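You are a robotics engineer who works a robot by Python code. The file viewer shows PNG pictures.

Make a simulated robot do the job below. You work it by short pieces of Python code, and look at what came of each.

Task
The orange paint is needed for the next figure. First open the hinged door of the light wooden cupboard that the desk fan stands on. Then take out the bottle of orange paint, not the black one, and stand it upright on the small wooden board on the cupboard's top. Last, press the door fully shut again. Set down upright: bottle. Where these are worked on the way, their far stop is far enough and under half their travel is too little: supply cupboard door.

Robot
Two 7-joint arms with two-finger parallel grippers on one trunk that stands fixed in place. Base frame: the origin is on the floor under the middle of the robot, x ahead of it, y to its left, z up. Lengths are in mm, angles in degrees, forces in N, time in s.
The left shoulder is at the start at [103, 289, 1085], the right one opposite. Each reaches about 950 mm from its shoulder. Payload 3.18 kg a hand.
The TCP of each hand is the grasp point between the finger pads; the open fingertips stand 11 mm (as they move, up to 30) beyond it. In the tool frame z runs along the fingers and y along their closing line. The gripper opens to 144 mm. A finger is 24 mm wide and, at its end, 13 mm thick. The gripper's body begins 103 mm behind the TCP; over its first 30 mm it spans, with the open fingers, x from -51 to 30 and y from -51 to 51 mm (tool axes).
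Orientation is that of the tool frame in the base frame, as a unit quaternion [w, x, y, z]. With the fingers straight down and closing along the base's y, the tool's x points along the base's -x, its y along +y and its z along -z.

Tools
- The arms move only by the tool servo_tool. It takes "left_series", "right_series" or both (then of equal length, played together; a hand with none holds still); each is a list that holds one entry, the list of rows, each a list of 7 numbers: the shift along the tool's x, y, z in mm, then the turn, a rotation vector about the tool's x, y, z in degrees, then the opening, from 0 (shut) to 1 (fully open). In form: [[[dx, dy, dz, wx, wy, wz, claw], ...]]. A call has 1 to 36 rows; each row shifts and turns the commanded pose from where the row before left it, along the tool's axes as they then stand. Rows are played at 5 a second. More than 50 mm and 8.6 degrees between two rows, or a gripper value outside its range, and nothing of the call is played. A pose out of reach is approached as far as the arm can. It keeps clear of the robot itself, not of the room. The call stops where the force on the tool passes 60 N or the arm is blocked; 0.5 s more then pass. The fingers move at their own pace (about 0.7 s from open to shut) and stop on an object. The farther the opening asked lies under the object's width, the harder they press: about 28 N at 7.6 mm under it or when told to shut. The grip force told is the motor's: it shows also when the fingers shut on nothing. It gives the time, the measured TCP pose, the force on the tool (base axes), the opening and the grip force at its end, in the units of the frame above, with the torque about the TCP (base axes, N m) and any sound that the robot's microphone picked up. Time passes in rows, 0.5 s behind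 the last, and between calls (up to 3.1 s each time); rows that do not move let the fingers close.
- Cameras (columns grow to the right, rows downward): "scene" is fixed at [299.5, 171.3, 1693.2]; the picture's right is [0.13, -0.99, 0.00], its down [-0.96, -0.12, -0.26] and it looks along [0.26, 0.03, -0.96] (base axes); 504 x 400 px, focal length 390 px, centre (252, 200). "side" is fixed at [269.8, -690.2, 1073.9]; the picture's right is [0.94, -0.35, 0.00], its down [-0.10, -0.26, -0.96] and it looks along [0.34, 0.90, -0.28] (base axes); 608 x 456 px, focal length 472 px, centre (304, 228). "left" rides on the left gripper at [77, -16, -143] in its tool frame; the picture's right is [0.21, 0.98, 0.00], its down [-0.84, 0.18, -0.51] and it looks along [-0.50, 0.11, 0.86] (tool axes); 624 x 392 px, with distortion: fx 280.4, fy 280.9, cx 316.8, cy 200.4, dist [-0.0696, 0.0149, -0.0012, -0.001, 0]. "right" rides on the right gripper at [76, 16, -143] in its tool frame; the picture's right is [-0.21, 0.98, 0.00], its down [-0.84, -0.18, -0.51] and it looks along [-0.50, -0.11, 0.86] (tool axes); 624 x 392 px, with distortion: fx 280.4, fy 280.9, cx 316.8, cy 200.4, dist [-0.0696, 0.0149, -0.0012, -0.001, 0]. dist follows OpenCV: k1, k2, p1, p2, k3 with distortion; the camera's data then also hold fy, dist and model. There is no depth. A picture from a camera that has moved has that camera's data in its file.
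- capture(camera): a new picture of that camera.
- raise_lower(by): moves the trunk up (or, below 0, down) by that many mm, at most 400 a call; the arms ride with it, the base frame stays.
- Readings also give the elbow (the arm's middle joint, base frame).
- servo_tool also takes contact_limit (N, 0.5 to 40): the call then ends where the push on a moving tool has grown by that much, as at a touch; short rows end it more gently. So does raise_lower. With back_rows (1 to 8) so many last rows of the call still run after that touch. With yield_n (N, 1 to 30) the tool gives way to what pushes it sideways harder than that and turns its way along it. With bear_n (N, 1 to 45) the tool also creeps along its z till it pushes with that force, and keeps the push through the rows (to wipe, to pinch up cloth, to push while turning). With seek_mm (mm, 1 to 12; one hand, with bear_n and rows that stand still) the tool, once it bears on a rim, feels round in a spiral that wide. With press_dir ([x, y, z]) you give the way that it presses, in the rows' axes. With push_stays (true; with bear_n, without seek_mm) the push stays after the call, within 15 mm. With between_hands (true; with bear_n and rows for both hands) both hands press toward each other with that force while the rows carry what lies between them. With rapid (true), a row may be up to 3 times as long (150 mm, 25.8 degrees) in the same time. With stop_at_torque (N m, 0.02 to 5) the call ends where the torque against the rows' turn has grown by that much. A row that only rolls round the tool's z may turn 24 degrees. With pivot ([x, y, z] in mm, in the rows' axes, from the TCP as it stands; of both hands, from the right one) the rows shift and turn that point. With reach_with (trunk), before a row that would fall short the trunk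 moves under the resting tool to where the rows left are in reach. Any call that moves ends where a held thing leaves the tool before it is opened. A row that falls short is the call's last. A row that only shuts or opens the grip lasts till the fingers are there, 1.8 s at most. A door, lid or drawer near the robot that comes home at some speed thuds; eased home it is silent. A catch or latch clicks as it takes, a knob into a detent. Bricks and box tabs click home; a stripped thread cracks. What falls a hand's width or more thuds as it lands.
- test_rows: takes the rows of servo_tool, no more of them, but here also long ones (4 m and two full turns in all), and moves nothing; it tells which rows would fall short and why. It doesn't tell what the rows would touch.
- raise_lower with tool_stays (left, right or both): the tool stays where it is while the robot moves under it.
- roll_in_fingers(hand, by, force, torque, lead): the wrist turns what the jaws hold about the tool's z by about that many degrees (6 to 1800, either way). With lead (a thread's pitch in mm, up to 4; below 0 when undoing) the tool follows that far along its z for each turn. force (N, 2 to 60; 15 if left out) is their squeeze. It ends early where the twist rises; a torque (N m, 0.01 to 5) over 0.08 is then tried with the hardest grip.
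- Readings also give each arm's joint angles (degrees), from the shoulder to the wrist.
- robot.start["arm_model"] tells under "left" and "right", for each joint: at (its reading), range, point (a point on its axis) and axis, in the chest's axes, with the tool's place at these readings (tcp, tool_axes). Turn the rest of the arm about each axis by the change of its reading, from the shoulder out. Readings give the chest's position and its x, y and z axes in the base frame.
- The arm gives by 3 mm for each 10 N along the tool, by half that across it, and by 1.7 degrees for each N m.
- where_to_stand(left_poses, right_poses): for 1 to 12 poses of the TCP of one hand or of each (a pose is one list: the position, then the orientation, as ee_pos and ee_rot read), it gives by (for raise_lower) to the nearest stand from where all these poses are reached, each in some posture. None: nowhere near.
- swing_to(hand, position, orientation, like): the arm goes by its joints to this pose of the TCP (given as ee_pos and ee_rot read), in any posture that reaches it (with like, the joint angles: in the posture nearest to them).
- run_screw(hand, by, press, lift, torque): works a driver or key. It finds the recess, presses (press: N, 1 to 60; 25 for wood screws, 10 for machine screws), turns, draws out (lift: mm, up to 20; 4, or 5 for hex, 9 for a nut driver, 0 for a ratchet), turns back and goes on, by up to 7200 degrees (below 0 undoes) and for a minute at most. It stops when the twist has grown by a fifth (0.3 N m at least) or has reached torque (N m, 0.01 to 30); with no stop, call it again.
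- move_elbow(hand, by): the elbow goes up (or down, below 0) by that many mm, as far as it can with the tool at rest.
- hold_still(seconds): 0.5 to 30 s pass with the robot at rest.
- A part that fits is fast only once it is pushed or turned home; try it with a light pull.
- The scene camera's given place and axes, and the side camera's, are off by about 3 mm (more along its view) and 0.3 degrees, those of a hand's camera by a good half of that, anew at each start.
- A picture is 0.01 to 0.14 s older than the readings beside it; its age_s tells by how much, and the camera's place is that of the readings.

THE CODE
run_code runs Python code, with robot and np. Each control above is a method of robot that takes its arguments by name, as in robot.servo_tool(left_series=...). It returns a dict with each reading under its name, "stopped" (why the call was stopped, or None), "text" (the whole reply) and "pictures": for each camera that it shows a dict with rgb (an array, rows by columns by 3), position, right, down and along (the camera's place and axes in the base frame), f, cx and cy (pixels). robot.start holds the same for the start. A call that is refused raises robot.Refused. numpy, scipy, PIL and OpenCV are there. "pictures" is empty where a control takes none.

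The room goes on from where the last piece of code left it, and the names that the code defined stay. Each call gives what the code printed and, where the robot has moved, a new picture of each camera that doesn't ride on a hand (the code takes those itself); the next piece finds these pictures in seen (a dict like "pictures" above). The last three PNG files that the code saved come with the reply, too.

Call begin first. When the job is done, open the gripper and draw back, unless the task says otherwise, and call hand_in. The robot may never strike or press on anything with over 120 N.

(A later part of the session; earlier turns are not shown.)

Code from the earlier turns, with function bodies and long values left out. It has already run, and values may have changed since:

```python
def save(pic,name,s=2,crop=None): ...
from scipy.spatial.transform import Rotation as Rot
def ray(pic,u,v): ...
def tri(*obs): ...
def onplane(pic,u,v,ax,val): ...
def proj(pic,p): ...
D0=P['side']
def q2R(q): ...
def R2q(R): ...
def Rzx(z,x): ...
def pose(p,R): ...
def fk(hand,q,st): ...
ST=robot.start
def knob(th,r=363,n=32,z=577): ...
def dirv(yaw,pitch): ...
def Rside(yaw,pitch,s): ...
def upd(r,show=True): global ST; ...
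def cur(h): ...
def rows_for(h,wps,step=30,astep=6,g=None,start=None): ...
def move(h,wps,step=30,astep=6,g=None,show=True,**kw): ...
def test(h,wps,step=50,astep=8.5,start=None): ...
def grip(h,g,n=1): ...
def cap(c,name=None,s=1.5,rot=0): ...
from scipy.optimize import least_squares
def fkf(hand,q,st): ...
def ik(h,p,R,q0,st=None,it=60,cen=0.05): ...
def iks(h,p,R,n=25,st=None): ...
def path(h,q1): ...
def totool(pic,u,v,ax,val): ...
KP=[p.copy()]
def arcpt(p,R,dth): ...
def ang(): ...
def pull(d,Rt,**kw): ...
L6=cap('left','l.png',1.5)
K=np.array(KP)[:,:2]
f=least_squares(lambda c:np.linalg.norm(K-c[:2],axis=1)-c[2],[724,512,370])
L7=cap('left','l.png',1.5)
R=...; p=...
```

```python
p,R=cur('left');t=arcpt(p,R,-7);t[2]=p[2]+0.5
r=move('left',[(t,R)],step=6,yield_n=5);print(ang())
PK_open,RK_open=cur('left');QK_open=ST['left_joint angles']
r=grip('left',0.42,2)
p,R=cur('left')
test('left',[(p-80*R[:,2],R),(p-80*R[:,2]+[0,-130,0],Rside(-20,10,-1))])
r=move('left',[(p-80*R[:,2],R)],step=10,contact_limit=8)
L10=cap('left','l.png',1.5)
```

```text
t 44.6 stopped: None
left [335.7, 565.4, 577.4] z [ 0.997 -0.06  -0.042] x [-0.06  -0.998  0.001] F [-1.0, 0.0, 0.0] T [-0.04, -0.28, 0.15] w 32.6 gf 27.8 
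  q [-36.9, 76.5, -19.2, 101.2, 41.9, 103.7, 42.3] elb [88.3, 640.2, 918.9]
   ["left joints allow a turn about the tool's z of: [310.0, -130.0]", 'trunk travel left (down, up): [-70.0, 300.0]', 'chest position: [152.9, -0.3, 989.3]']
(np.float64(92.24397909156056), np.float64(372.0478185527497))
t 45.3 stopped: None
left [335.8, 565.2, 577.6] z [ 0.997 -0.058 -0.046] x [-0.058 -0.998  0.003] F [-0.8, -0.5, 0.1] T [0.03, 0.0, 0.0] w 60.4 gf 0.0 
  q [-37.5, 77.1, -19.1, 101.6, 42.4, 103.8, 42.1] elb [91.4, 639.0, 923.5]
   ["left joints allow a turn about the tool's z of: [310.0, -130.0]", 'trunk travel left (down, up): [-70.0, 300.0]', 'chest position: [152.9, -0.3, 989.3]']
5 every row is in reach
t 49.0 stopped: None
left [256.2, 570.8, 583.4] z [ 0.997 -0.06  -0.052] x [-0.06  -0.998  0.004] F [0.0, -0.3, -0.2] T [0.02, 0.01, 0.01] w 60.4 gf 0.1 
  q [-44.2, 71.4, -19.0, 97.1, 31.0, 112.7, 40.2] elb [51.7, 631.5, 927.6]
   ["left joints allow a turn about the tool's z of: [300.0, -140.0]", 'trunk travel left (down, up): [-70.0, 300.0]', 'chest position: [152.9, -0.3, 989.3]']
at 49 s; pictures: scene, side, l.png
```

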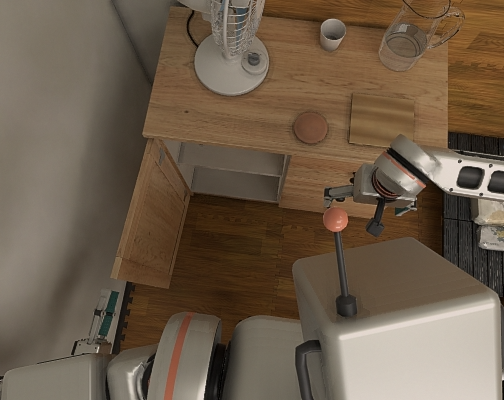

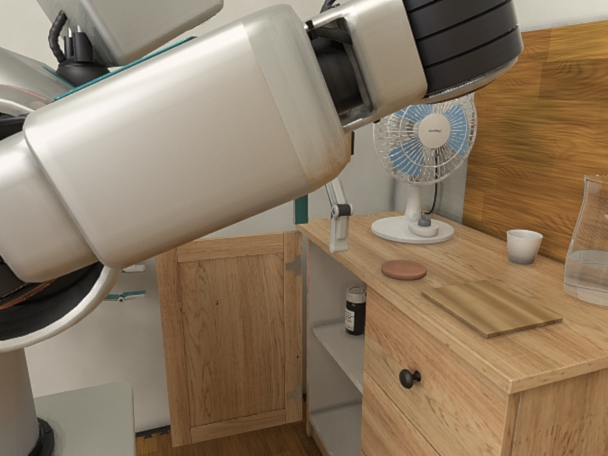

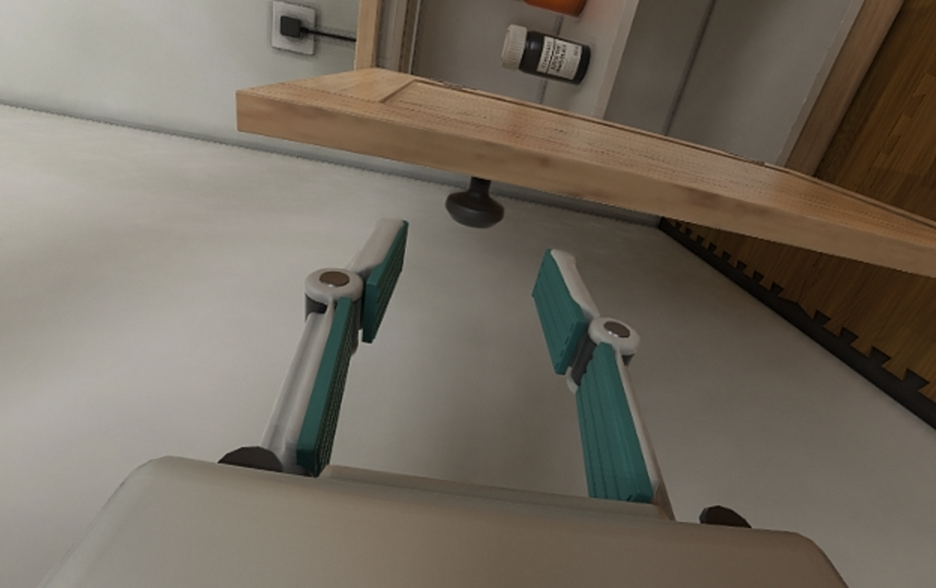

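```python
p,R=cur('left')
Ra=Rside(-22,5,-1)
w=[(p+[0,-70,0],Rside(-8,3,-1)),([270,420,585],Ra),([380,340,580],Rside(-30,8,-1))]
test('left',w)
r=move('left',w[:2],step=20)
L11=cap('left','l1.png',1.5,rot=-90)
r=move('left',w[2:],step=20)
L12=cap('left','l2.png',2,rot=0)
```

```text
7 every row is in reach
t 51.4 stopped: None
left [270.1, 419.8, 584.3] z [ 0.923 -0.377 -0.08 ] x [-0.378 -0.926  0.   ] F [-0.8, 0.4, -0.1] T [0.01, 0.03, 0.01] w 60.4 gf 0.1 
  q [-38.7, 73.1, -24.8, 109.6, 25.5, 94.2, 36.3] elb [62.5, 633.6, 919.1]
   ["left joints allow a turn about the tool's z of: [290.0, -140.0]", 'trunk travel left (down, up): [-70.0, 300.0]', 'chest position: [152.9, -0.3, 989.3]']
t 53.3 stopped: None
left [380.0, 339.5, 579.3] z [ 0.858 -0.493 -0.141] x [-0.499 -0.866 -0.007] F [0.1, -0.3, -0.7] T [-0.01, 0.02, -0.02] w 60.4 gf 0.0 
  q [-21.2, 75.0, -26.3, 120.5, 43.3, 63.2, 42.7] elb [92.3, 633.3, 897.8]
   ["left joints allow a turn about the tool's z of: [310.0, -130.0]", 'trunk travel left (down, up): [-70.0, 300.0]', 'chest position: [152.9, -0.3, 989.3]']
at 53 s; pictures: scene, side, l1.png, l2.png
```

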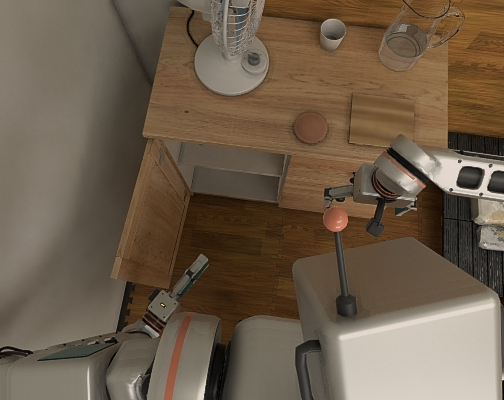

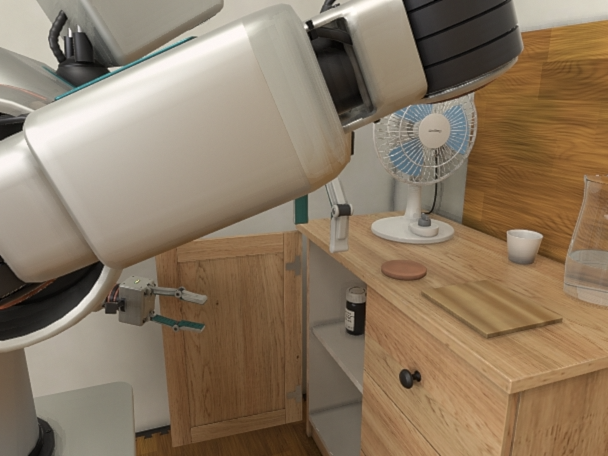

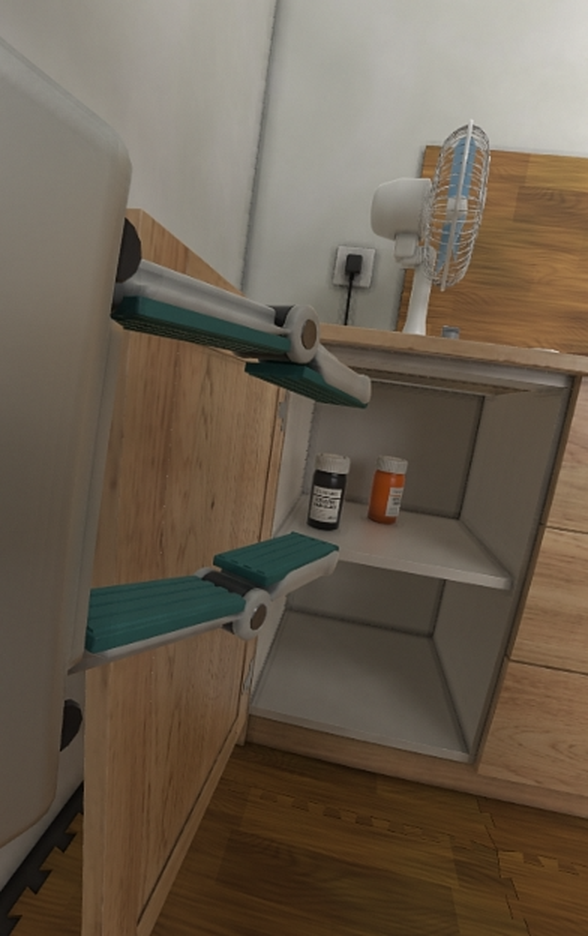

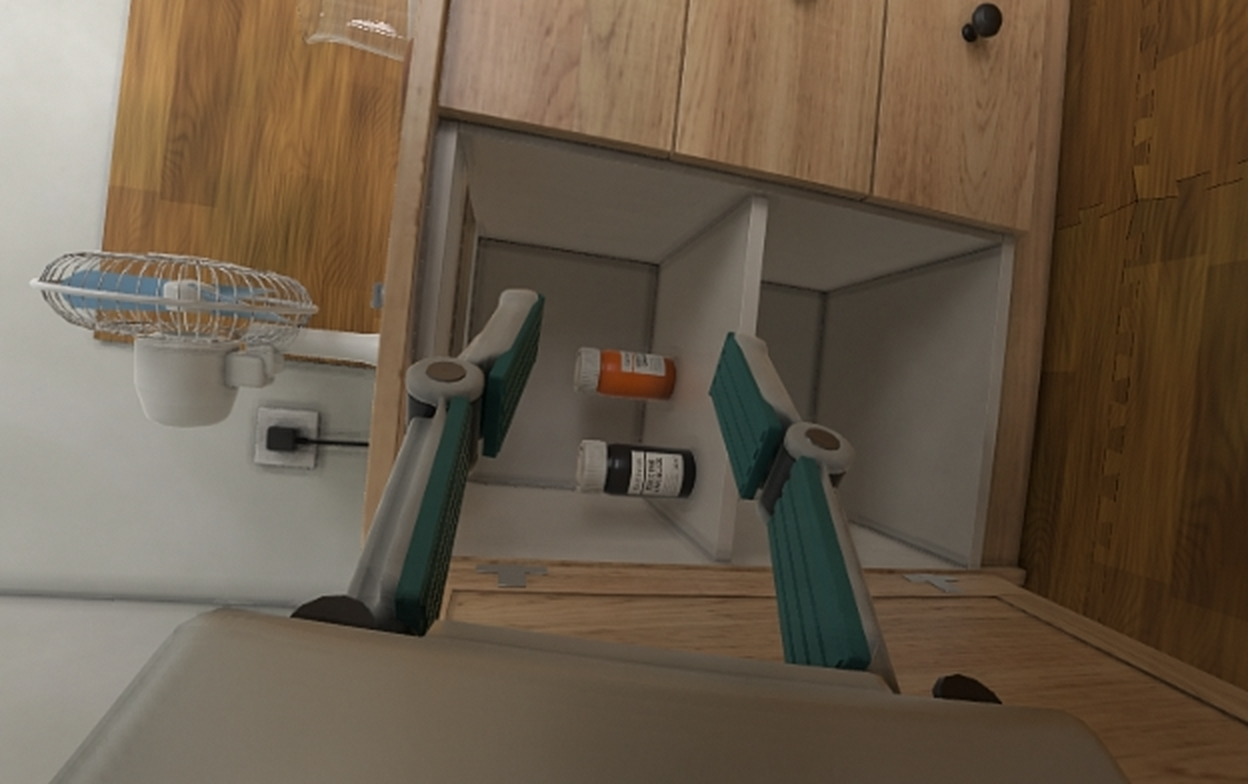

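```python
def o11(x,y): return (L11,y/1.5,(588-x)/1.5)
def o12(u,v): return (L12,u/2,v/2)
print('orange top',tri(o11(392,459),o12(580,369),(L7,495/1.5,68/1.5)))
print('orange bottom',tri(o11(382,519),o12(671,378),(L7,567/1.5,85/1.5)))
print('black top',tri(o11(334,456),o12(581,465),(L7,490/1.5,135/1.5),(D0,356,290)))
print('black bottom',tri(o11(322,525),o12(689,473),(L7,570/1.5,152/1.5),(D0,354,331)))
print('shelf front right',tri(o11(511,578),o12(751,196),(L6,617/1.5,63/1.5)))
print('shelf back right',tri(o11(460,519),o12(658,264),(L6,543/1.5,122/1.5)))
print('shelf front left',tri(o12(717,558),(seen['side'],312,328)))
print('ceil back right',tri(o11(483,396),o12(478,238)))
print('top rail right',tri(o11(570,388),o12(457,123)))
print('floor front right',tri(o11(473,760),o12(1003,238)))
save(L12,'a.png',6,(200,50,400,300))
```

```text
orange top (array([971.4, 318.6, 524.2]), [1.1, 1.2, 1.6])
orange bottom (array([968.7, 316.9, 397.3]), [1.4, 0.9, 0.6])
black top (array([851.1, 430.6, 525. ]), [0.4, 1.4, 1.8, 1.4])
black bottom (array([848.8, 430.1, 396.8]), [2.2, 1.0, 1.4, 3.4])
shelf front right (array([763.9, 126.6, 390.9]), [0.7, 0.4, 0.6])
shelf back right (array([1110.1,  128.4,  396.2]), [1.3, 1.3, 0.3])
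shelf front left (array([741.8, 496.8, 392.6]), [2.7, 2.7])
ceil back right (array([1150.3,  123.1,  684.7]), [1.4, 1.4])
top rail right (array([678.9, 147.1, 675.7]), [0.6, 0.6])
floor front right (array([791.2,  97.8,  33. ]), [2.0, 2.0])
at 53 s; pictures: a.png
```

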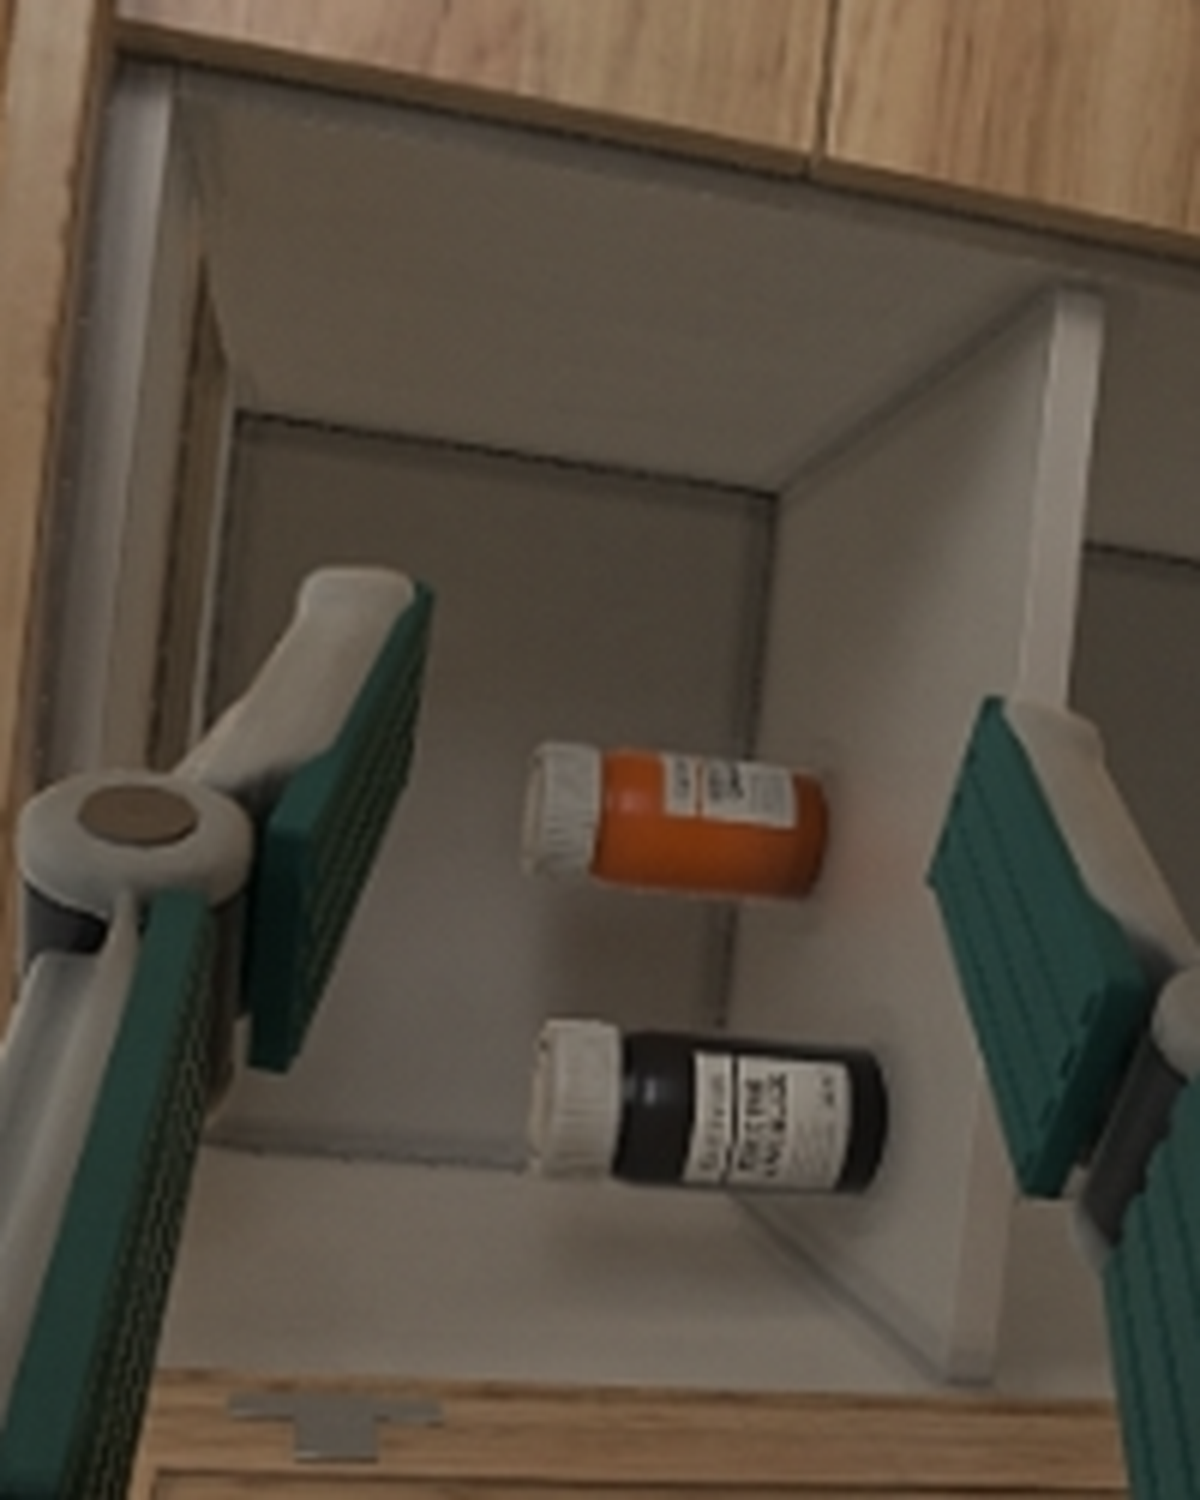

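```python
def Rup(yaw,pitch): return Rzx(dirv(yaw,pitch),[0,0,1])
for pit in (0,10,20,30):
    print(pit,robot.where_to_stand(left_poses=[pose([975,318,465],Rup(6,pit)),pose([650,285,490],Rup(6,pit))]).get('by'),
      [robot.where_to_stand(left_poses=[pose([820,-114,796],Rup(y,pit))]).get('by') for y in (-20,-35,-50)])
p,R=cur('right')
w=[([540,-200,920],R),([520,-400,930],R)]
t=test('right',w)
if 'every row' in t['text']:
    r=move('right',w,step=30);print(r['right_ee_pos'],r['right_joint angles'],r['right_elbow'])
R2=cap('right','r.png',1.5)
```

```text
0 None [0.0, 0.0, 0.0]
10 None [0.0, 0.0, 0.0]
20 None [100.0, 0.0, 0.0]
30 None [0.0, 0.0, 0.0]
9 right hand would fall short: row 9 (row 9: joint 1, 7 at its end (1 is at the shoulder); short by 37.0 mm and 0.0 degrees; another posture of the arm reaches the last pose; with reach_with the robot looks for a place from which the rows are in reach)
at 53 s; pictures: scene, side, r.png
```

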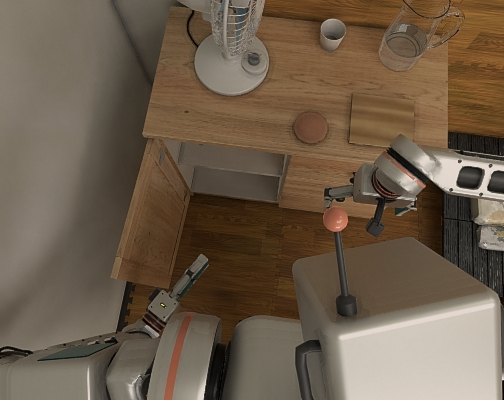

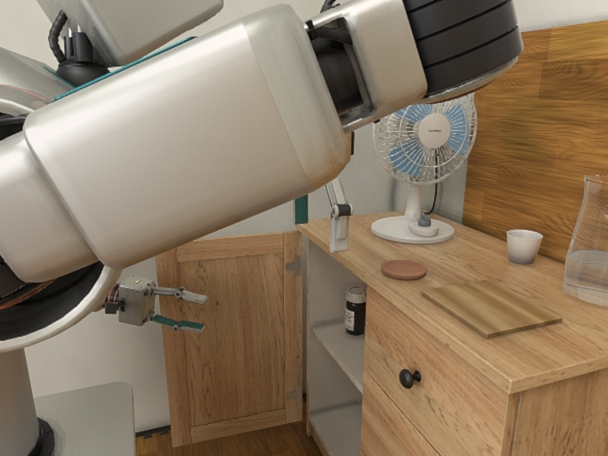

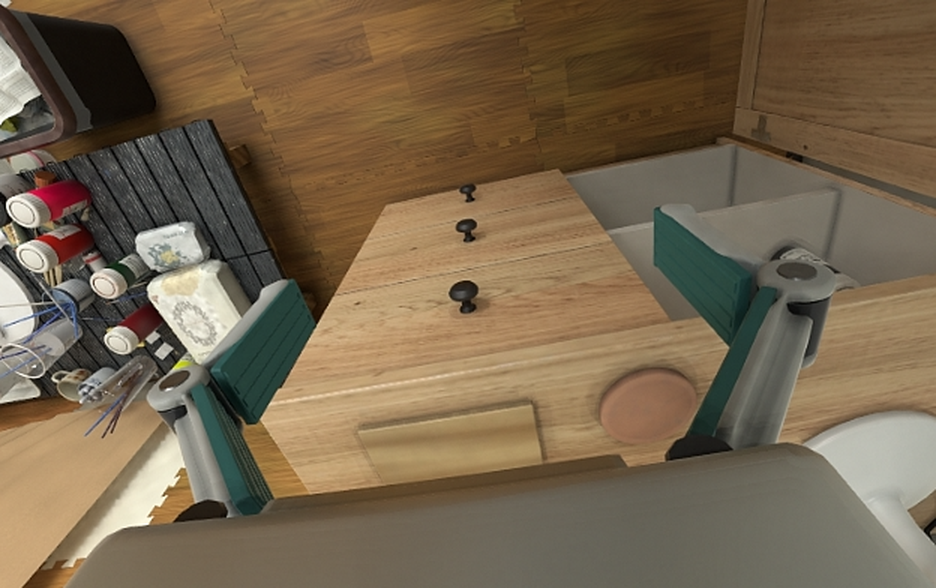

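```python
for pit in (0,10,20,30):
    print(pit,[(x,z,robot.where_to_stand(left_poses=[pose([x,318,z],Rup(0,pit))]).get('by')) for x in (650,900,940,970) for z in (465,500)])
p,R=cur('right')
for yaw in (-30,30,-60):
    Rr=Rot.from_euler('z',yaw,degrees=True).as_matrix()@R
    test('right',[([560,-200,880],R),([560,-420,880],Rr)])
```

```text
0 [(650, 465, 0.0), (650, 500, 0.0), (900, 465, None), (900, 500, None), (940, 465, None), (940, 500, None), (970, 465, None), (970, 500, None)]
10 [(650, 465, 0.0), (650, 500, 0.0), (900, 465, None), (900, 500, 0.0), (940, 465, None), (940, 500, None), (970, 465, None), (970, 500, None)]
20 [(650, 465, 0.0), (650, 500, 0.0), (900, 465, 0.0), (900, 500, 0.0), (940, 465, None), (940, 500, 0.0), (970, 465, None), (970, 500, None)]
30 [(650, 465, 0.0), (650, 500, 0.0), (900, 465, 0.0), (900, 500, 0.0), (940, 465, None), (940, 500, 0.0), (970, 465, None), (970, 500, None)]
9 every row is in reach
9 right hand would fall short: row 7, 8, 9 (row 7: joint 1, 7 at its end (1 is at the shoulder); short by 24.0 mm and 3.0 degrees; another posture of the arm reaches the last pose; with reach_with the robot looks for a place from which the rows are in reach)
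12 every row is in reach
at 53 s; pictures: scene, side
```

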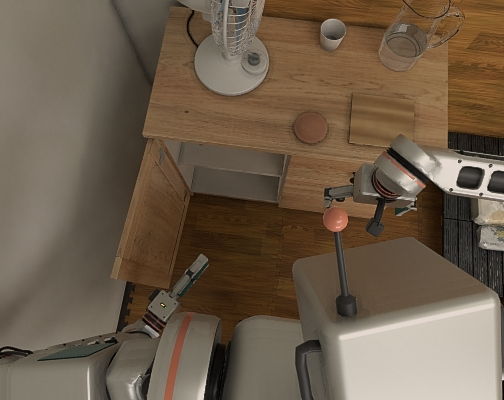

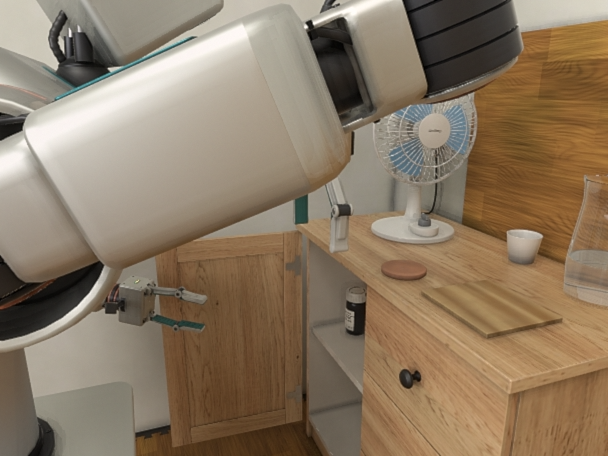

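```python
p,R=cur('right');Rr=Rot.from_euler('z',-45,degrees=True).as_matrix()@R
r=move('right',[([560,-200,900],R),([570,-420,920],Rr)],step=30);print(r['right_ee_pos'],r['right_joint angles'],r['right_elbow'],r['right_contact_force'])
r=upd(robot.raise_lower(by=-70));print(r['right_ee_pos'],r['right_joint angles'],r['right_elbow'],r['chest axes'])
for pit in (0,10,20,30):
    print(pit,[(x,z,robot.where_to_stand(left_poses=[pose([x,318,z],Rup(0,pit))]).get('by')) for x in (650,940,970,990) for z in (465,490)])
```

```text
t 56.7 stopped: None
left [379.7, 339.8, 579.1] z [ 0.858 -0.494 -0.142] x [-0.5   -0.866 -0.007] F [0.0, -0.5, 0.5] T [0.0, 0.0, -0.01] w 60.4 gf 0.0 
  q [-22.6, 75.8, -24.4, 121.5, 43.5, 63.8, 42.0] elb [97.4, 640.1, 897.0]
   ["right joints allow a turn about the tool's z of: [330.0, -30.0]", 'trunk travel left (down, up): [-70.0, 300.0]', 'chest position: [156.7, 0.3, 983.9]']
[570.3, -419.5, 923.1] [160.4, 67.5, -97.9, 107.9, -122.3, 137.1, -144.4] [313.9, -612.5, 1060.0] [-0.6, 0.1, 0.1]
t 58.2 stopped: None
left [380.3, 339.8, 514.9] z [ 0.858 -0.495 -0.136] x [-0.5   -0.866 -0.001] F [0.4, 0.0, 0.3] T [0.04, 0.01, 0.02] w 60.4 gf 0.1 
  q [-16.9, 74.0, -20.7, 121.1, 38.0, 66.8, 42.0] elb [115.5, 635.3, 836.1]
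   ['right hand out of reach, approached as far as the arm can: row 1', 'trunk travel left (down, up): [0.0, 369.0]', 'chest position: [191.4, -0.8, 921.3]']
[570.0, -419.1, 858.5] [168.3, 71.0, -88.5, 113.5, -127.4, 145.1, -146.5] [332.4, -624.2, 977.4] [[0.6383, 0.0, -0.7698], [0.0001, 1.0, 0.0], [0.7698, -0.0001, 0.6383]]
0 [(650, 465, 0.0), (650, 490, 0.0), (940, 465, 0.0), (940, 490, 0.0), (970, 465, None), (970, 490, 0.0), (990, 465, None), (990, 490, None)]
10 [(650, 465, 0.0), (650, 490, 0.0), (940, 465, 0.0), (940, 490, 0.0), (970, 465, 0.0), (970, 490, 0.0), (990, 465, None), (990, 490, 0.0)]
20 [(650, 465, 0.0), (650, 490, 0.0), (940, 465, 0.0), (940, 490, 0.0), (970, 465, 0.0), (970, 490, 0.0), (990, 465, 0.0), (990, 490, 0.0)]
30 [(650, 465, 0.0), (650, 490, 0.0), (940, 465, 0.0), (940, 490, 0.0), (970, 465, 0.0), (970, 490, 0.0), (990, 465, 0.0), (990, 490, 0.0)]
at 58 s; pictures: scene, side
```

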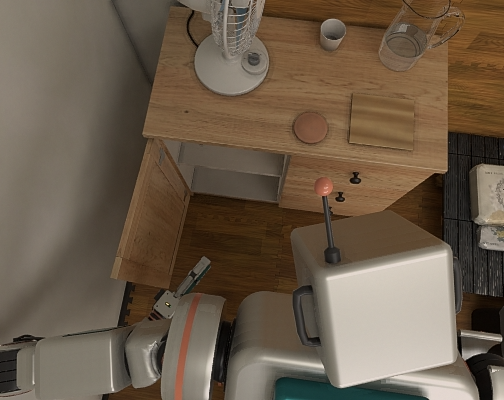

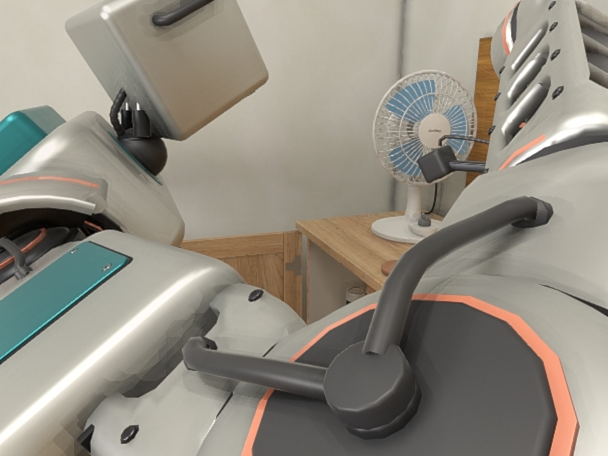

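```python
p,R=cur('right')
for tgt,tilt in (([570,-280,830],0),([600,-300,830],30),([600,-330,830],45)):
    Rr=Rot.from_euler('y',-tilt,degrees=True).as_matrix()@R
    test('right',[(tgt,Rr)])
    q,e,pts,mg=ik('right',np.array(tgt,float),Rr,ST['right_joint angles'],cen=0.1);print(q.round(0),round(e),pts[3].round(0),pts[5].round(0))
Rr=Rot.from_euler('y',-30,degrees=True).as_matrix()@R
r=move('right',[([600,-300,830],Rr)],step=20,astep=4);print(r['right_ee_pos'],r['right_joint angles'],r['right_elbow'],r['right_contact_force'])
```

```text
3 every row is in reach
[ 159.   55.  -82.  120. -116.  131. -115.] 0 [ 424. -570.  986.] [ 569. -280. 1081.]
4 every row is in reach
[ 150.   65.  -70.  139. -136.  120. -104.] 0 [ 379. -608.  946.] [ 474. -300. 1047.]
6 right hand would fall short: row 6 (row 6: joint 4 at its end (1 is at the shoulder); short by 17.0 mm and 8.0 degrees; the last pose is in reach with the trunk moved by 150.0 mm; with reach_with the robot looks for a place from which the rows are in reach)
[ 133.   77.  -56.  143. -146.  110. -101.] 67 [ 314. -638.  910.] [ 455. -352. 1020.]
t 60.4 stopped: None
left [379.9, 339.9, 514.6] z [ 0.857 -0.496 -0.14 ] x [-0.501 -0.866 -0.001] F [-1.0, 0.4, 0.0] T [-0.01, 0.06, -0.01] w 60.4 gf 0.0 
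  q [-17.1, 74.3, -20.5, 121.4, 38.1, 67.1, 41.6] elb [113.4, 639.5, 837.5]
   ["right joints allow a turn about the tool's z of: [300.0, -70.0]", 'trunk travel left (down, up): [0.0, 369.0]', 'chest position: [192.1, 0.1, 919.6]']
[600.2, -300.9, 829.9] [147.2, 64.9, -66.2, 139.1, -137.2, 122.6, -105.5] [382.6, -606.0, 938.5] [-0.7, -0.4, -0.4]
at 60 s; pictures: scene, side
```

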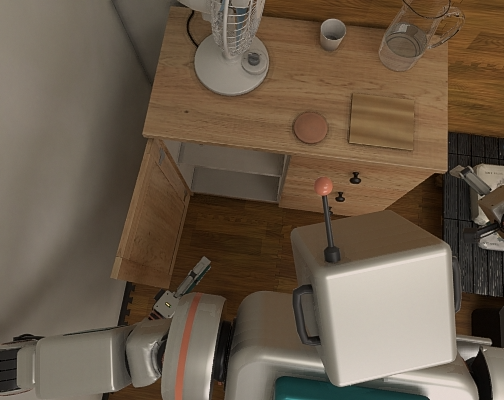

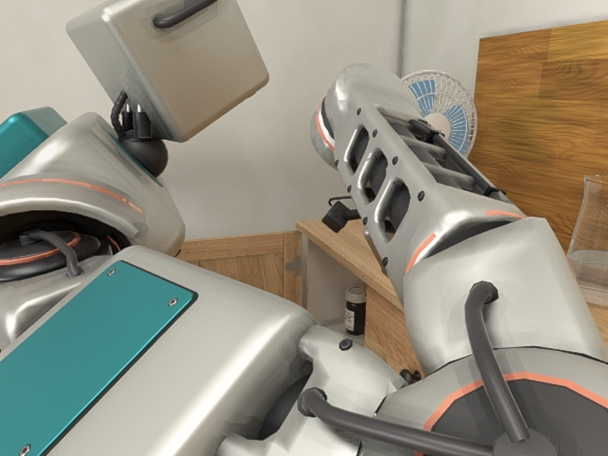

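```python
def boxd(P,lo,hi): return np.linalg.norm(np.maximum(0,np.maximum(np.array(lo)-P,P-np.array(hi))),axis=1).min()
def clear(q=None,st=None):
    st=st or ST;q=st['left_joint angles'] if q is None else q
    p,R,pts,ax=fkf('left',q,st);out={}
    segs={'upper':(pts[2],pts[3]),'fore1':(pts[3],pts[4]),'fore2':(pts[4],pts[5]),'hand':(pts[5],p-103*R[:,2]),'cam':(p+R@[77,-16,-143],)*2}
    for k,(a,b) in segs.items():
        P=a+np.linspace(0,1,15)[:,None]*(b-a)
        out[k]=(int(boxd(P,[310,505,70],[720,560,694])),int(boxd(P,[705,-290,670],[1150,530,718])))
    return out
print(clear())
Rg=Rup(5,15)
w=[([480,295,520],Rzx(dirv(-18,12),[0,-1,1])),([580,285,530],Rg)]
test('left',w)
r=move('left',w[:1],step=20,astep=5,g=0.66);print(clear())
r=move('left',w[1:],step=20,astep=5);print(clear())
L13=cap('left','l.png',2)
```

```text
{'upper': (236, 555), 'fore1': (190, 582), 'fore2': (150, 553), 'hand': (107, 436), 'cam': (184, 498)}
14 every row is in reach
t 63.0 stopped: None
left [480.8, 295.0, 517.6] z [ 0.933 -0.294 -0.206] x [-0.059 -0.691  0.72 ] F [-0.2, 0.3, 0.0] T [0.01, -0.01, 0.02] w 94.3 gf 0.1 
  q [4.6, 62.7, -28.0, 131.5, 75.8, 48.8, 64.7] elb [94.6, 604.1, 759.1]
   ["left joints allow a turn about the tool's z of: [360.0, -110.0]", 'trunk travel left (down, up): [0.0, 369.0]', 'chest position: [192.1, 0.1, 919.6]']
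{'upper': (215, 557), 'fore1': (168, 563), 'fore2': (125, 470), 'hand': (148, 346), 'cam': (210, 362)}
t 65.7 stopped: None
left [579.0, 284.0, 532.4] z [ 0.962  0.081 -0.26 ] x [0.259 0.024 0.966] F [0.4, 0.0, 0.0] T [-0.01, 0.0, 0.01] w 94.3 gf 0.0 
  q [23.8, 37.2, -30.0, 133.4, 107.6, 60.0, 61.1] elb [93.6, 496.5, 623.2]
   ["left joints allow a turn about the tool's z of: [240.0, -150.0]", 'trunk travel left (down, up): [0.0, 369.0]', 'chest position: [192.1, 0.1, 919.6]']
{'upper': (198, 550), 'fore1': (156, 534), 'fore2': (151, 374), 'hand': (228, 250), 'cam': (214, 246)}
at 66 s; pictures: scene, side, l.png
```

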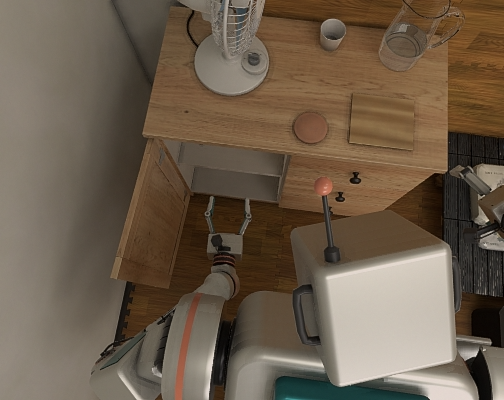

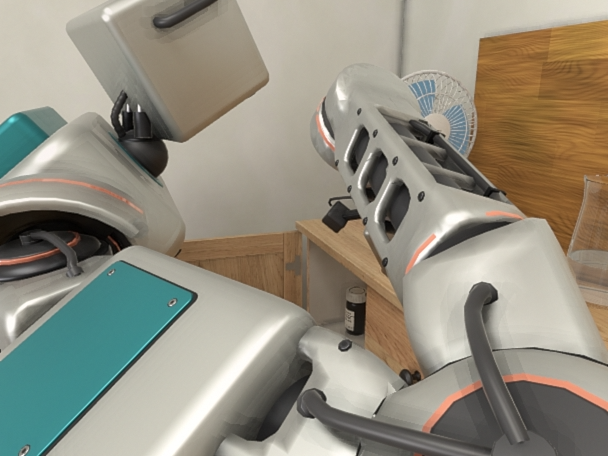

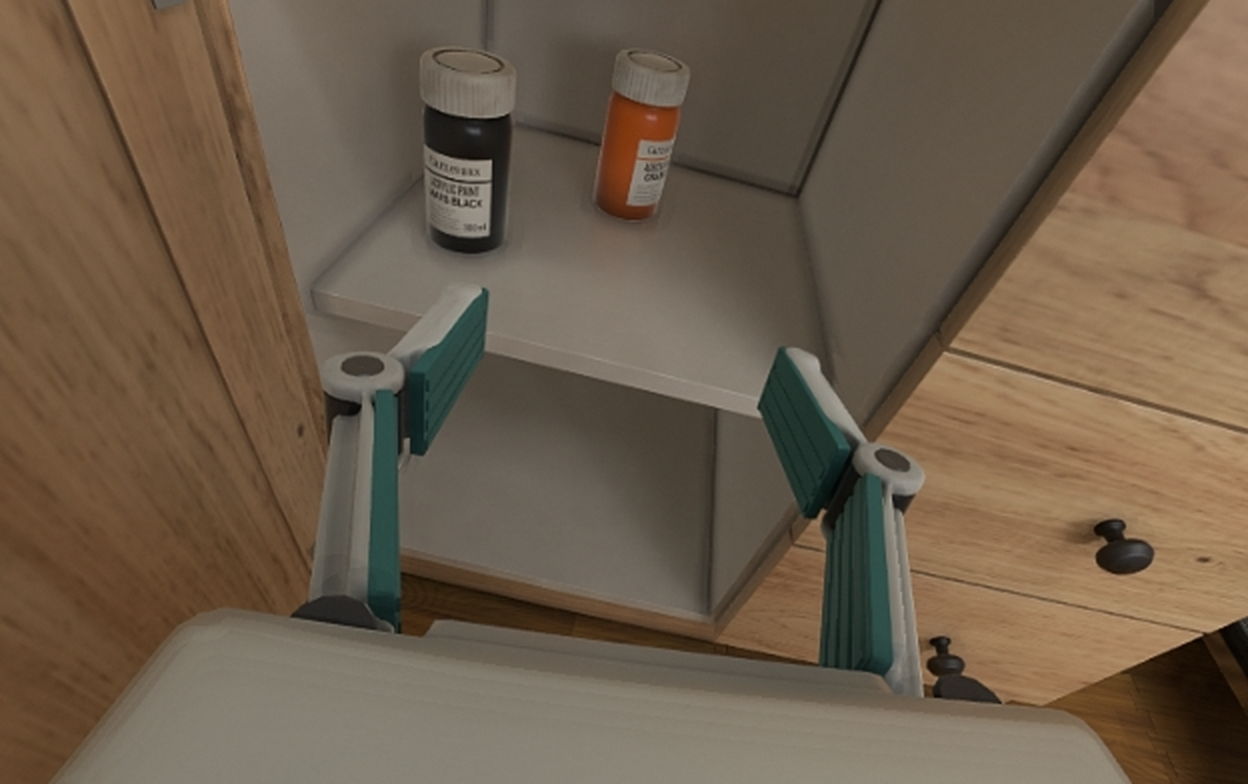

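```python
print('orange top',tri(o11(392,459),o12(580,369),(L7,495/1.5,68/1.5),(L13,654/2,62/2)))
print('black top',tri(o11(334,456),o12(581,465),(L7,490/1.5,135/1.5),(D0,356,290),(L13,469/2,62/2)))
print('shelf FL',tri(o12(717,558),(L13,312/2,290/2)),'BR',tri(o12(658,264),(L13,798/2,195/2)))
B=np.array([968,318,468.])
d=dirv(5,0)
w=[(B-280*d+[0,0,10],Rg),(B-190*d,Rg),(B,Rg)]
test('left',w)
q=ST['left_joint angles']
for p_,R_ in w:
    q,e,pts,mg=ik('left',p_,R_,q,cen=0.02);print(q.round(0),round(e),pts[3].round(0),clear(q))
r=move('left',w[:1],step=20);print(clear())
L14=cap('left','l.png',2)
```

```text
orange top (array([959. , 319.8, 525.1]), [0.9, 1.6, 2.1, 1.4])
black top (array([850.6, 430.7, 524.5]), [0.9, 1.8, 1.9, 1.0, 2.2])
shelf FL (array([739.1, 497. , 396.5]), [0.1, 0.1]) BR (array([1079.5,  138.3,  404.8]), [1.7, 1.7])
9 every row is in reach
[ 42.  34. -33. 114. 116.  53.  66.] 0 [184. 478. 592.] {'upper': (128, 516), 'fore1': (92, 446), 'fore2': (93, 287), 'hand': (220, 201), 'cam': (205, 157)}
[ 56.  31. -36. 100. 123.  48.  67.] 0 [259. 463. 588.] {'upper': (66, 453), 'fore1': (60, 371), 'fore2': (91, 216), 'hand': (212, 175), 'cam': (197, 101)}
[ 83.  18. -36.  59. 129.  27.  75.] 0 [413. 386. 620.] {'upper': (118, 296), 'fore1': (118, 213), 'fore2': (135, 130), 'hand': (207, 137), 'cam': (222, 90)}
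t 67.6 stopped: None
left [691.2, 294.0, 476.8] z [ 0.963  0.077 -0.257] x [0.256 0.024 0.966] F [0.1, -0.1, 0.1] T [0.02, -0.01, 0.01] w 94.3 gf 0.1 
  q [41.2, 32.9, -31.7, 113.5, 116.5, 51.4, 65.6] elb [180.8, 472.0, 590.5]
   ["left joints allow a turn about the tool's z of: [250.0, -140.0]", 'trunk travel left (down, up): [0.0, 369.0]', 'chest position: [192.1, 0.1, 919.6]']
{'upper': (134, 519), 'fore1': (97, 450), 'fore2': (97, 287), 'hand': (219, 202), 'cam': (204, 157)}
at 68 s; pictures: scene, side, l.png
```

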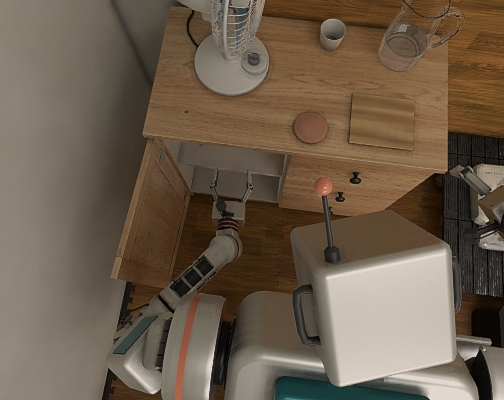

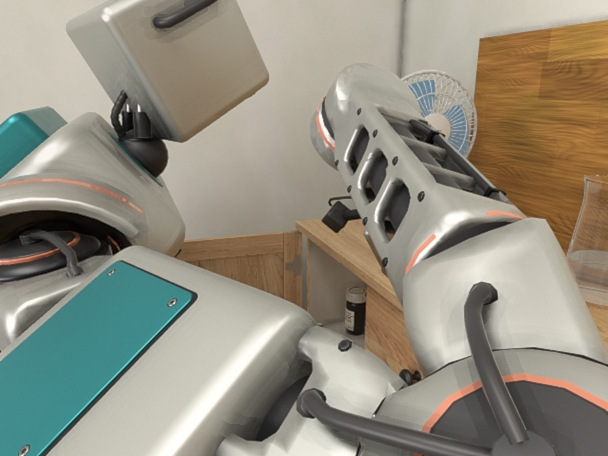

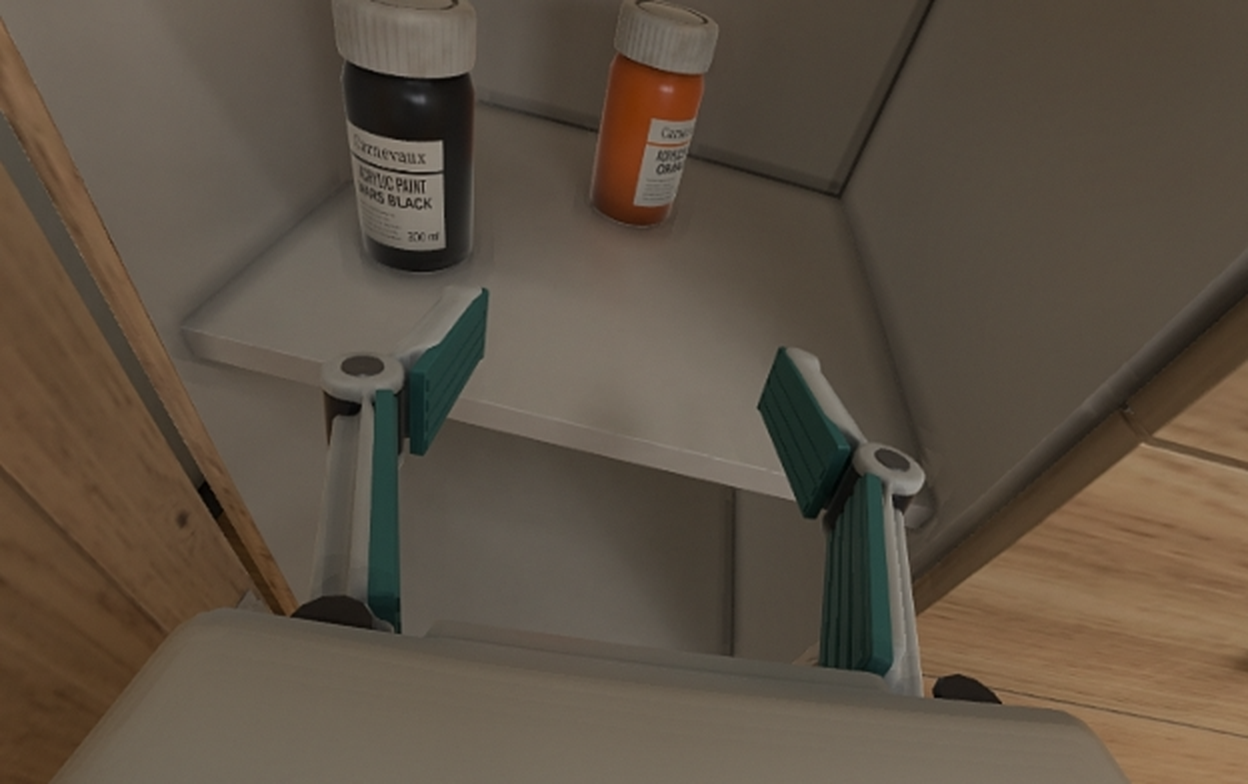

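```python
r=upd(robot.move_elbow(hand='left',by=-30));print(clear())
print('orange top',tri(o11(392,459),o12(580,369),(L7,495/1.5,68/1.5),(L13,654/2,62/2),(L14,673/2,12/2)))
print('bottom front edge',onplane(L14,633/2,227/2,2,396),onplane(L13,626/2,221/2,2,396))
```

```text
t 68.7 stopped: None
left [691.2, 294.5, 476.9] z [ 0.963  0.078 -0.26 ] x [0.259 0.023 0.966] F [0.1, -0.2, -0.5] T [-0.02, -0.01, -0.02] w 94.3 gf 0.2 
  q [34.1, 19.7, -17.9, 113.1, 124.7, 37.3, 52.7] elb [138.4, 403.6, 570.3]
   ['trunk travel left (down, up): [0.0, 369.0]', 'chest position: [192.2, -0.8, 923.3]']
{'upper': (201, 536), 'fore1': (156, 483), 'fore2': (156, 285), 'hand': (219, 200), 'cam': (205, 155)}
orange top (array([962.4, 319.2, 524.4]), [1.1, 1.0, 2.4, 1.6, 1.8])
bottom front edge [934.9 311.2 396. ] [935.4 313.5 396. ]
at 69 s; pictures: scene, side
```

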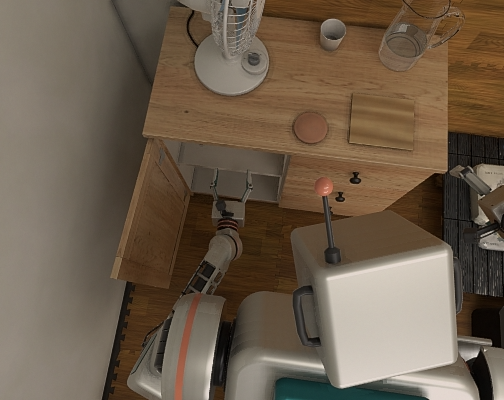

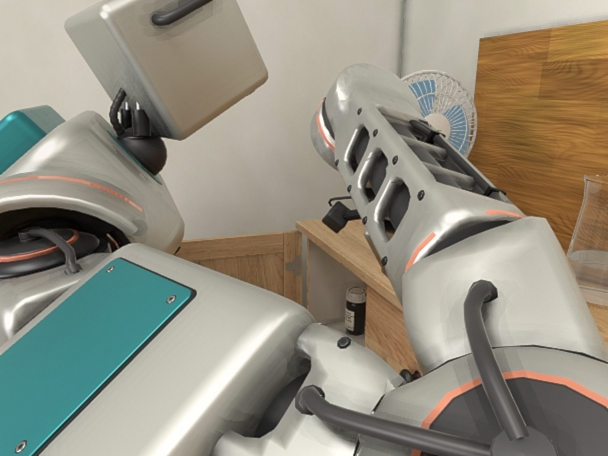

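```python
B=np.array([964,318,466.])
for s in (220,160,95):
    r=move('left',[(B-s*d,Rg)],step=12,contact_limit=8);c=clear();print(c)
    if r['stopped'] or min(c[k][0] for k in c)<80: break
L15=cap('left','l.png',2)
```

```text
t 71.3 stopped: None
left [743.4, 299.6, 466.1] z [ 0.962  0.09  -0.258] x [0.258 0.019 0.966] F [-0.6, -1.1, 0.4] T [0.01, 0.0, 0.02] w 94.3 gf 0.1 
  q [42.6, 18.6, -18.9, 104.3, 126.6, 36.3, 52.8] elb [186.2, 395.3, 556.4]
   ["left joints allow a turn about the tool's z of: [260.0, -70.0]", 'trunk travel left (down, up): [0.0, 369.0]', 'chest position: [192.2, -0.9, 923.3]']
{'upper': (164, 514), 'fore1': (142, 436), 'fore2': (145, 244), 'hand': (216, 185), 'cam': (203, 121)}
t 74.3 stopped: None
left [805.2, 303.4, 465.7] z [ 0.963  0.079 -0.257] x [0.256 0.025 0.966] F [0.9, 0.7, -0.2] T [-0.01, -0.03, -0.01] w 94.3 gf 0.1 
  q [52.3, 18.6, -20.5, 94.8, 131.1, 34.2, 53.0] elb [246.6, 396.7, 558.3]
   ["left joints allow a turn about the tool's z of: [270.0, -70.0]", 'trunk travel left (down, up): [0.0, 369.0]', 'chest position: [192.2, -0.9, 923.3]']
{'upper': (128, 469), 'fore1': (124, 380), 'fore2': (140, 197), 'hand': (210, 170), 'cam': (196, 93)}
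t 77.4 stopped: None
left [869.5, 310.3, 466.4] z [ 0.961  0.086 -0.264] x [0.263 0.02  0.965] F [0.0, -0.3, -0.1] T [0.03, 0.01, -0.01] w 94.3 gf 0.0 
  q [62.4, 16.9, -21.8, 83.0, 133.9, 31.6, 53.3] elb [305.2, 384.5, 567.7]
   ["left joints allow a turn about the tool's z of: [300.0, -70.0]", 'trunk travel left (down, up): [0.0, 369.0]', 'chest position: [192.2, -0.9, 923.3]']
{'upper': (122, 409), 'fore1': (122, 321), 'fore2': (146, 156), 'hand': (209, 152), 'cam': (194, 91)}
at 77 s; pictures: scene, side, l.png
```

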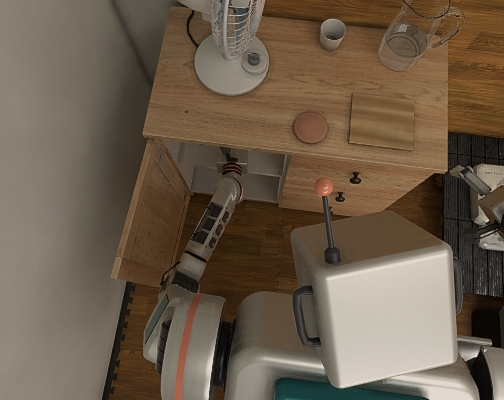

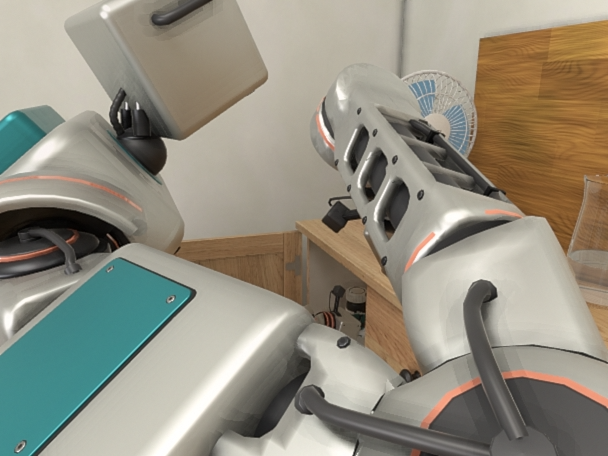

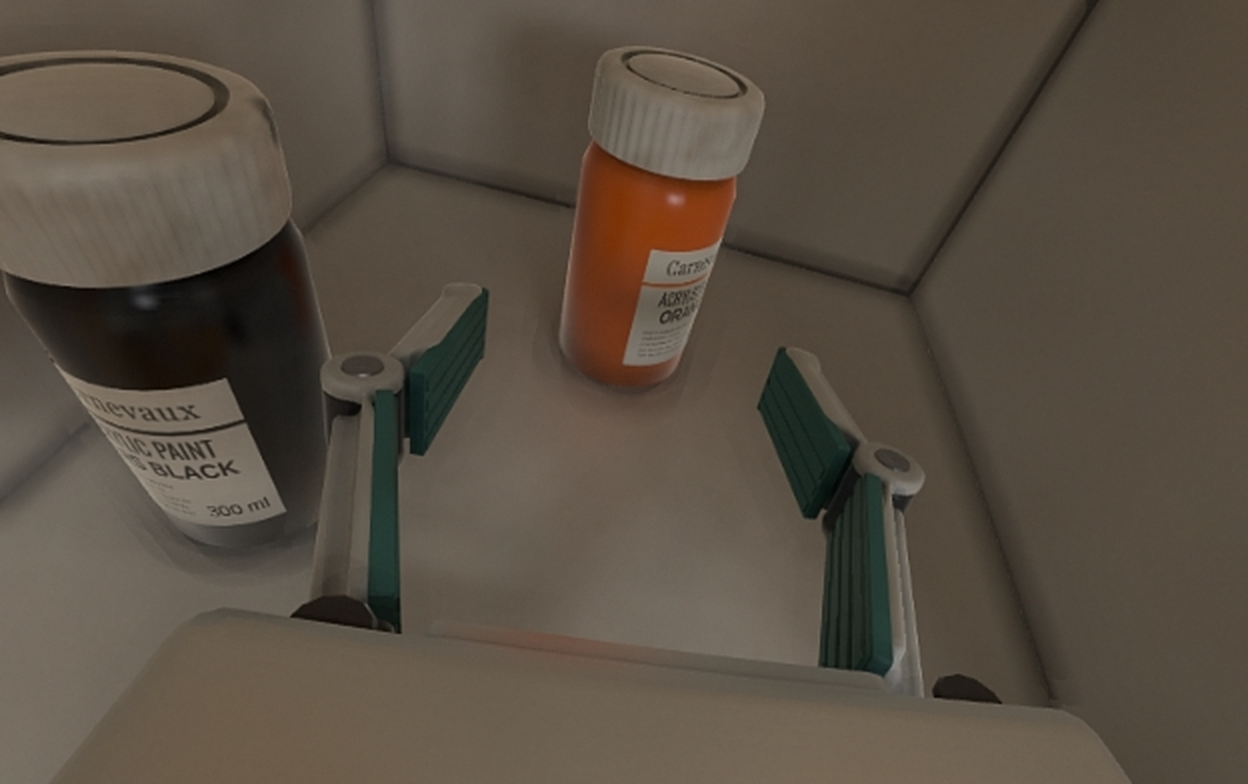

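```python
t=tri((L13,654/2,62/2),(L14,673/2,12/2),(L15,684/2,74/2),o11(392,459),o12(580,369));print(t)
print(tri((L13,654/2,62/2),(L15,684/2,74/2)),onplane(L15,684/2,74/2,2,524.5))
# body width from the silhouette
def az(pic,u,v):
    o,dd=ray(pic,u/2,v/2);return np.arctan2(dd[1],dd[0])
a1,a2=az(L15,570,260),az(L15,714,280);o=L15['position'];D=np.linalg.norm(t[0][:2]-o[:2])
print('dia',2*D*np.sin((a1-a2)/2),'centre',o[:2]+D*np.array([np.cos((a1+a2)/2),np.sin((a1+a2)/2)]))
print('front bottom',onplane(L15,618/2,390/2,2,396), 'cap lower edge',onplane(L15,665/2,175/2,0,t[0][0]-29))
```

```text
(array([963.3, 318.9, 523.8]), [1.5, 1.4, 0.5, 1.4, 0.9])
(array([944.3, 318.7, 528.2]), [0.9, 0.9]) [962.5 318.7 524.5]
dia 62.02388938624433 centre [963.31779485 316.66845208]
front bottom [938.  313.8 396. ] cap lower edge [934.3 316.6 500.6]
at 77 s; pictures: none, as the robot has not moved
```

```python
B=np.array([964,317.5,462.])
r=move('left',[(B+4*d,Rg)],step=10,contact_limit=4);print(clear())
L16=cap('left','l.png',2)
p,R=cur('left');print(R.T@(B-p),onplane(L16,0,0,2,524))
```

```text
t 82.0 stopped: None
left [967.8, 317.8, 463.2] z [ 0.963  0.088 -0.254] x [0.253 0.026 0.967] F [0.0, 0.8, 0.5] T [-0.01, 0.01, -0.01] w 94.3 gf 0.1 
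  q [78.3, 9.4, -17.2, 56.7, 129.3, 17.8, 60.9] elb [399.4, 337.4, 601.0]
   ["left joints allow a turn about the tool's z of: [310.0, -160.0]", 'trunk travel left (down, up): [0.0, 369.0]', 'chest position: [192.2, -1.0, 923.3]']
{'upper': (167, 311), 'fore1': (167, 229), 'fore2': (174, 137), 'hand': (209, 142), 'cam': (223, 95)}
[-2.12953327 -0.05181377 -3.38118372] [971.5 475.4 524. ]
at 82 s; pictures: scene, side, l.png
```

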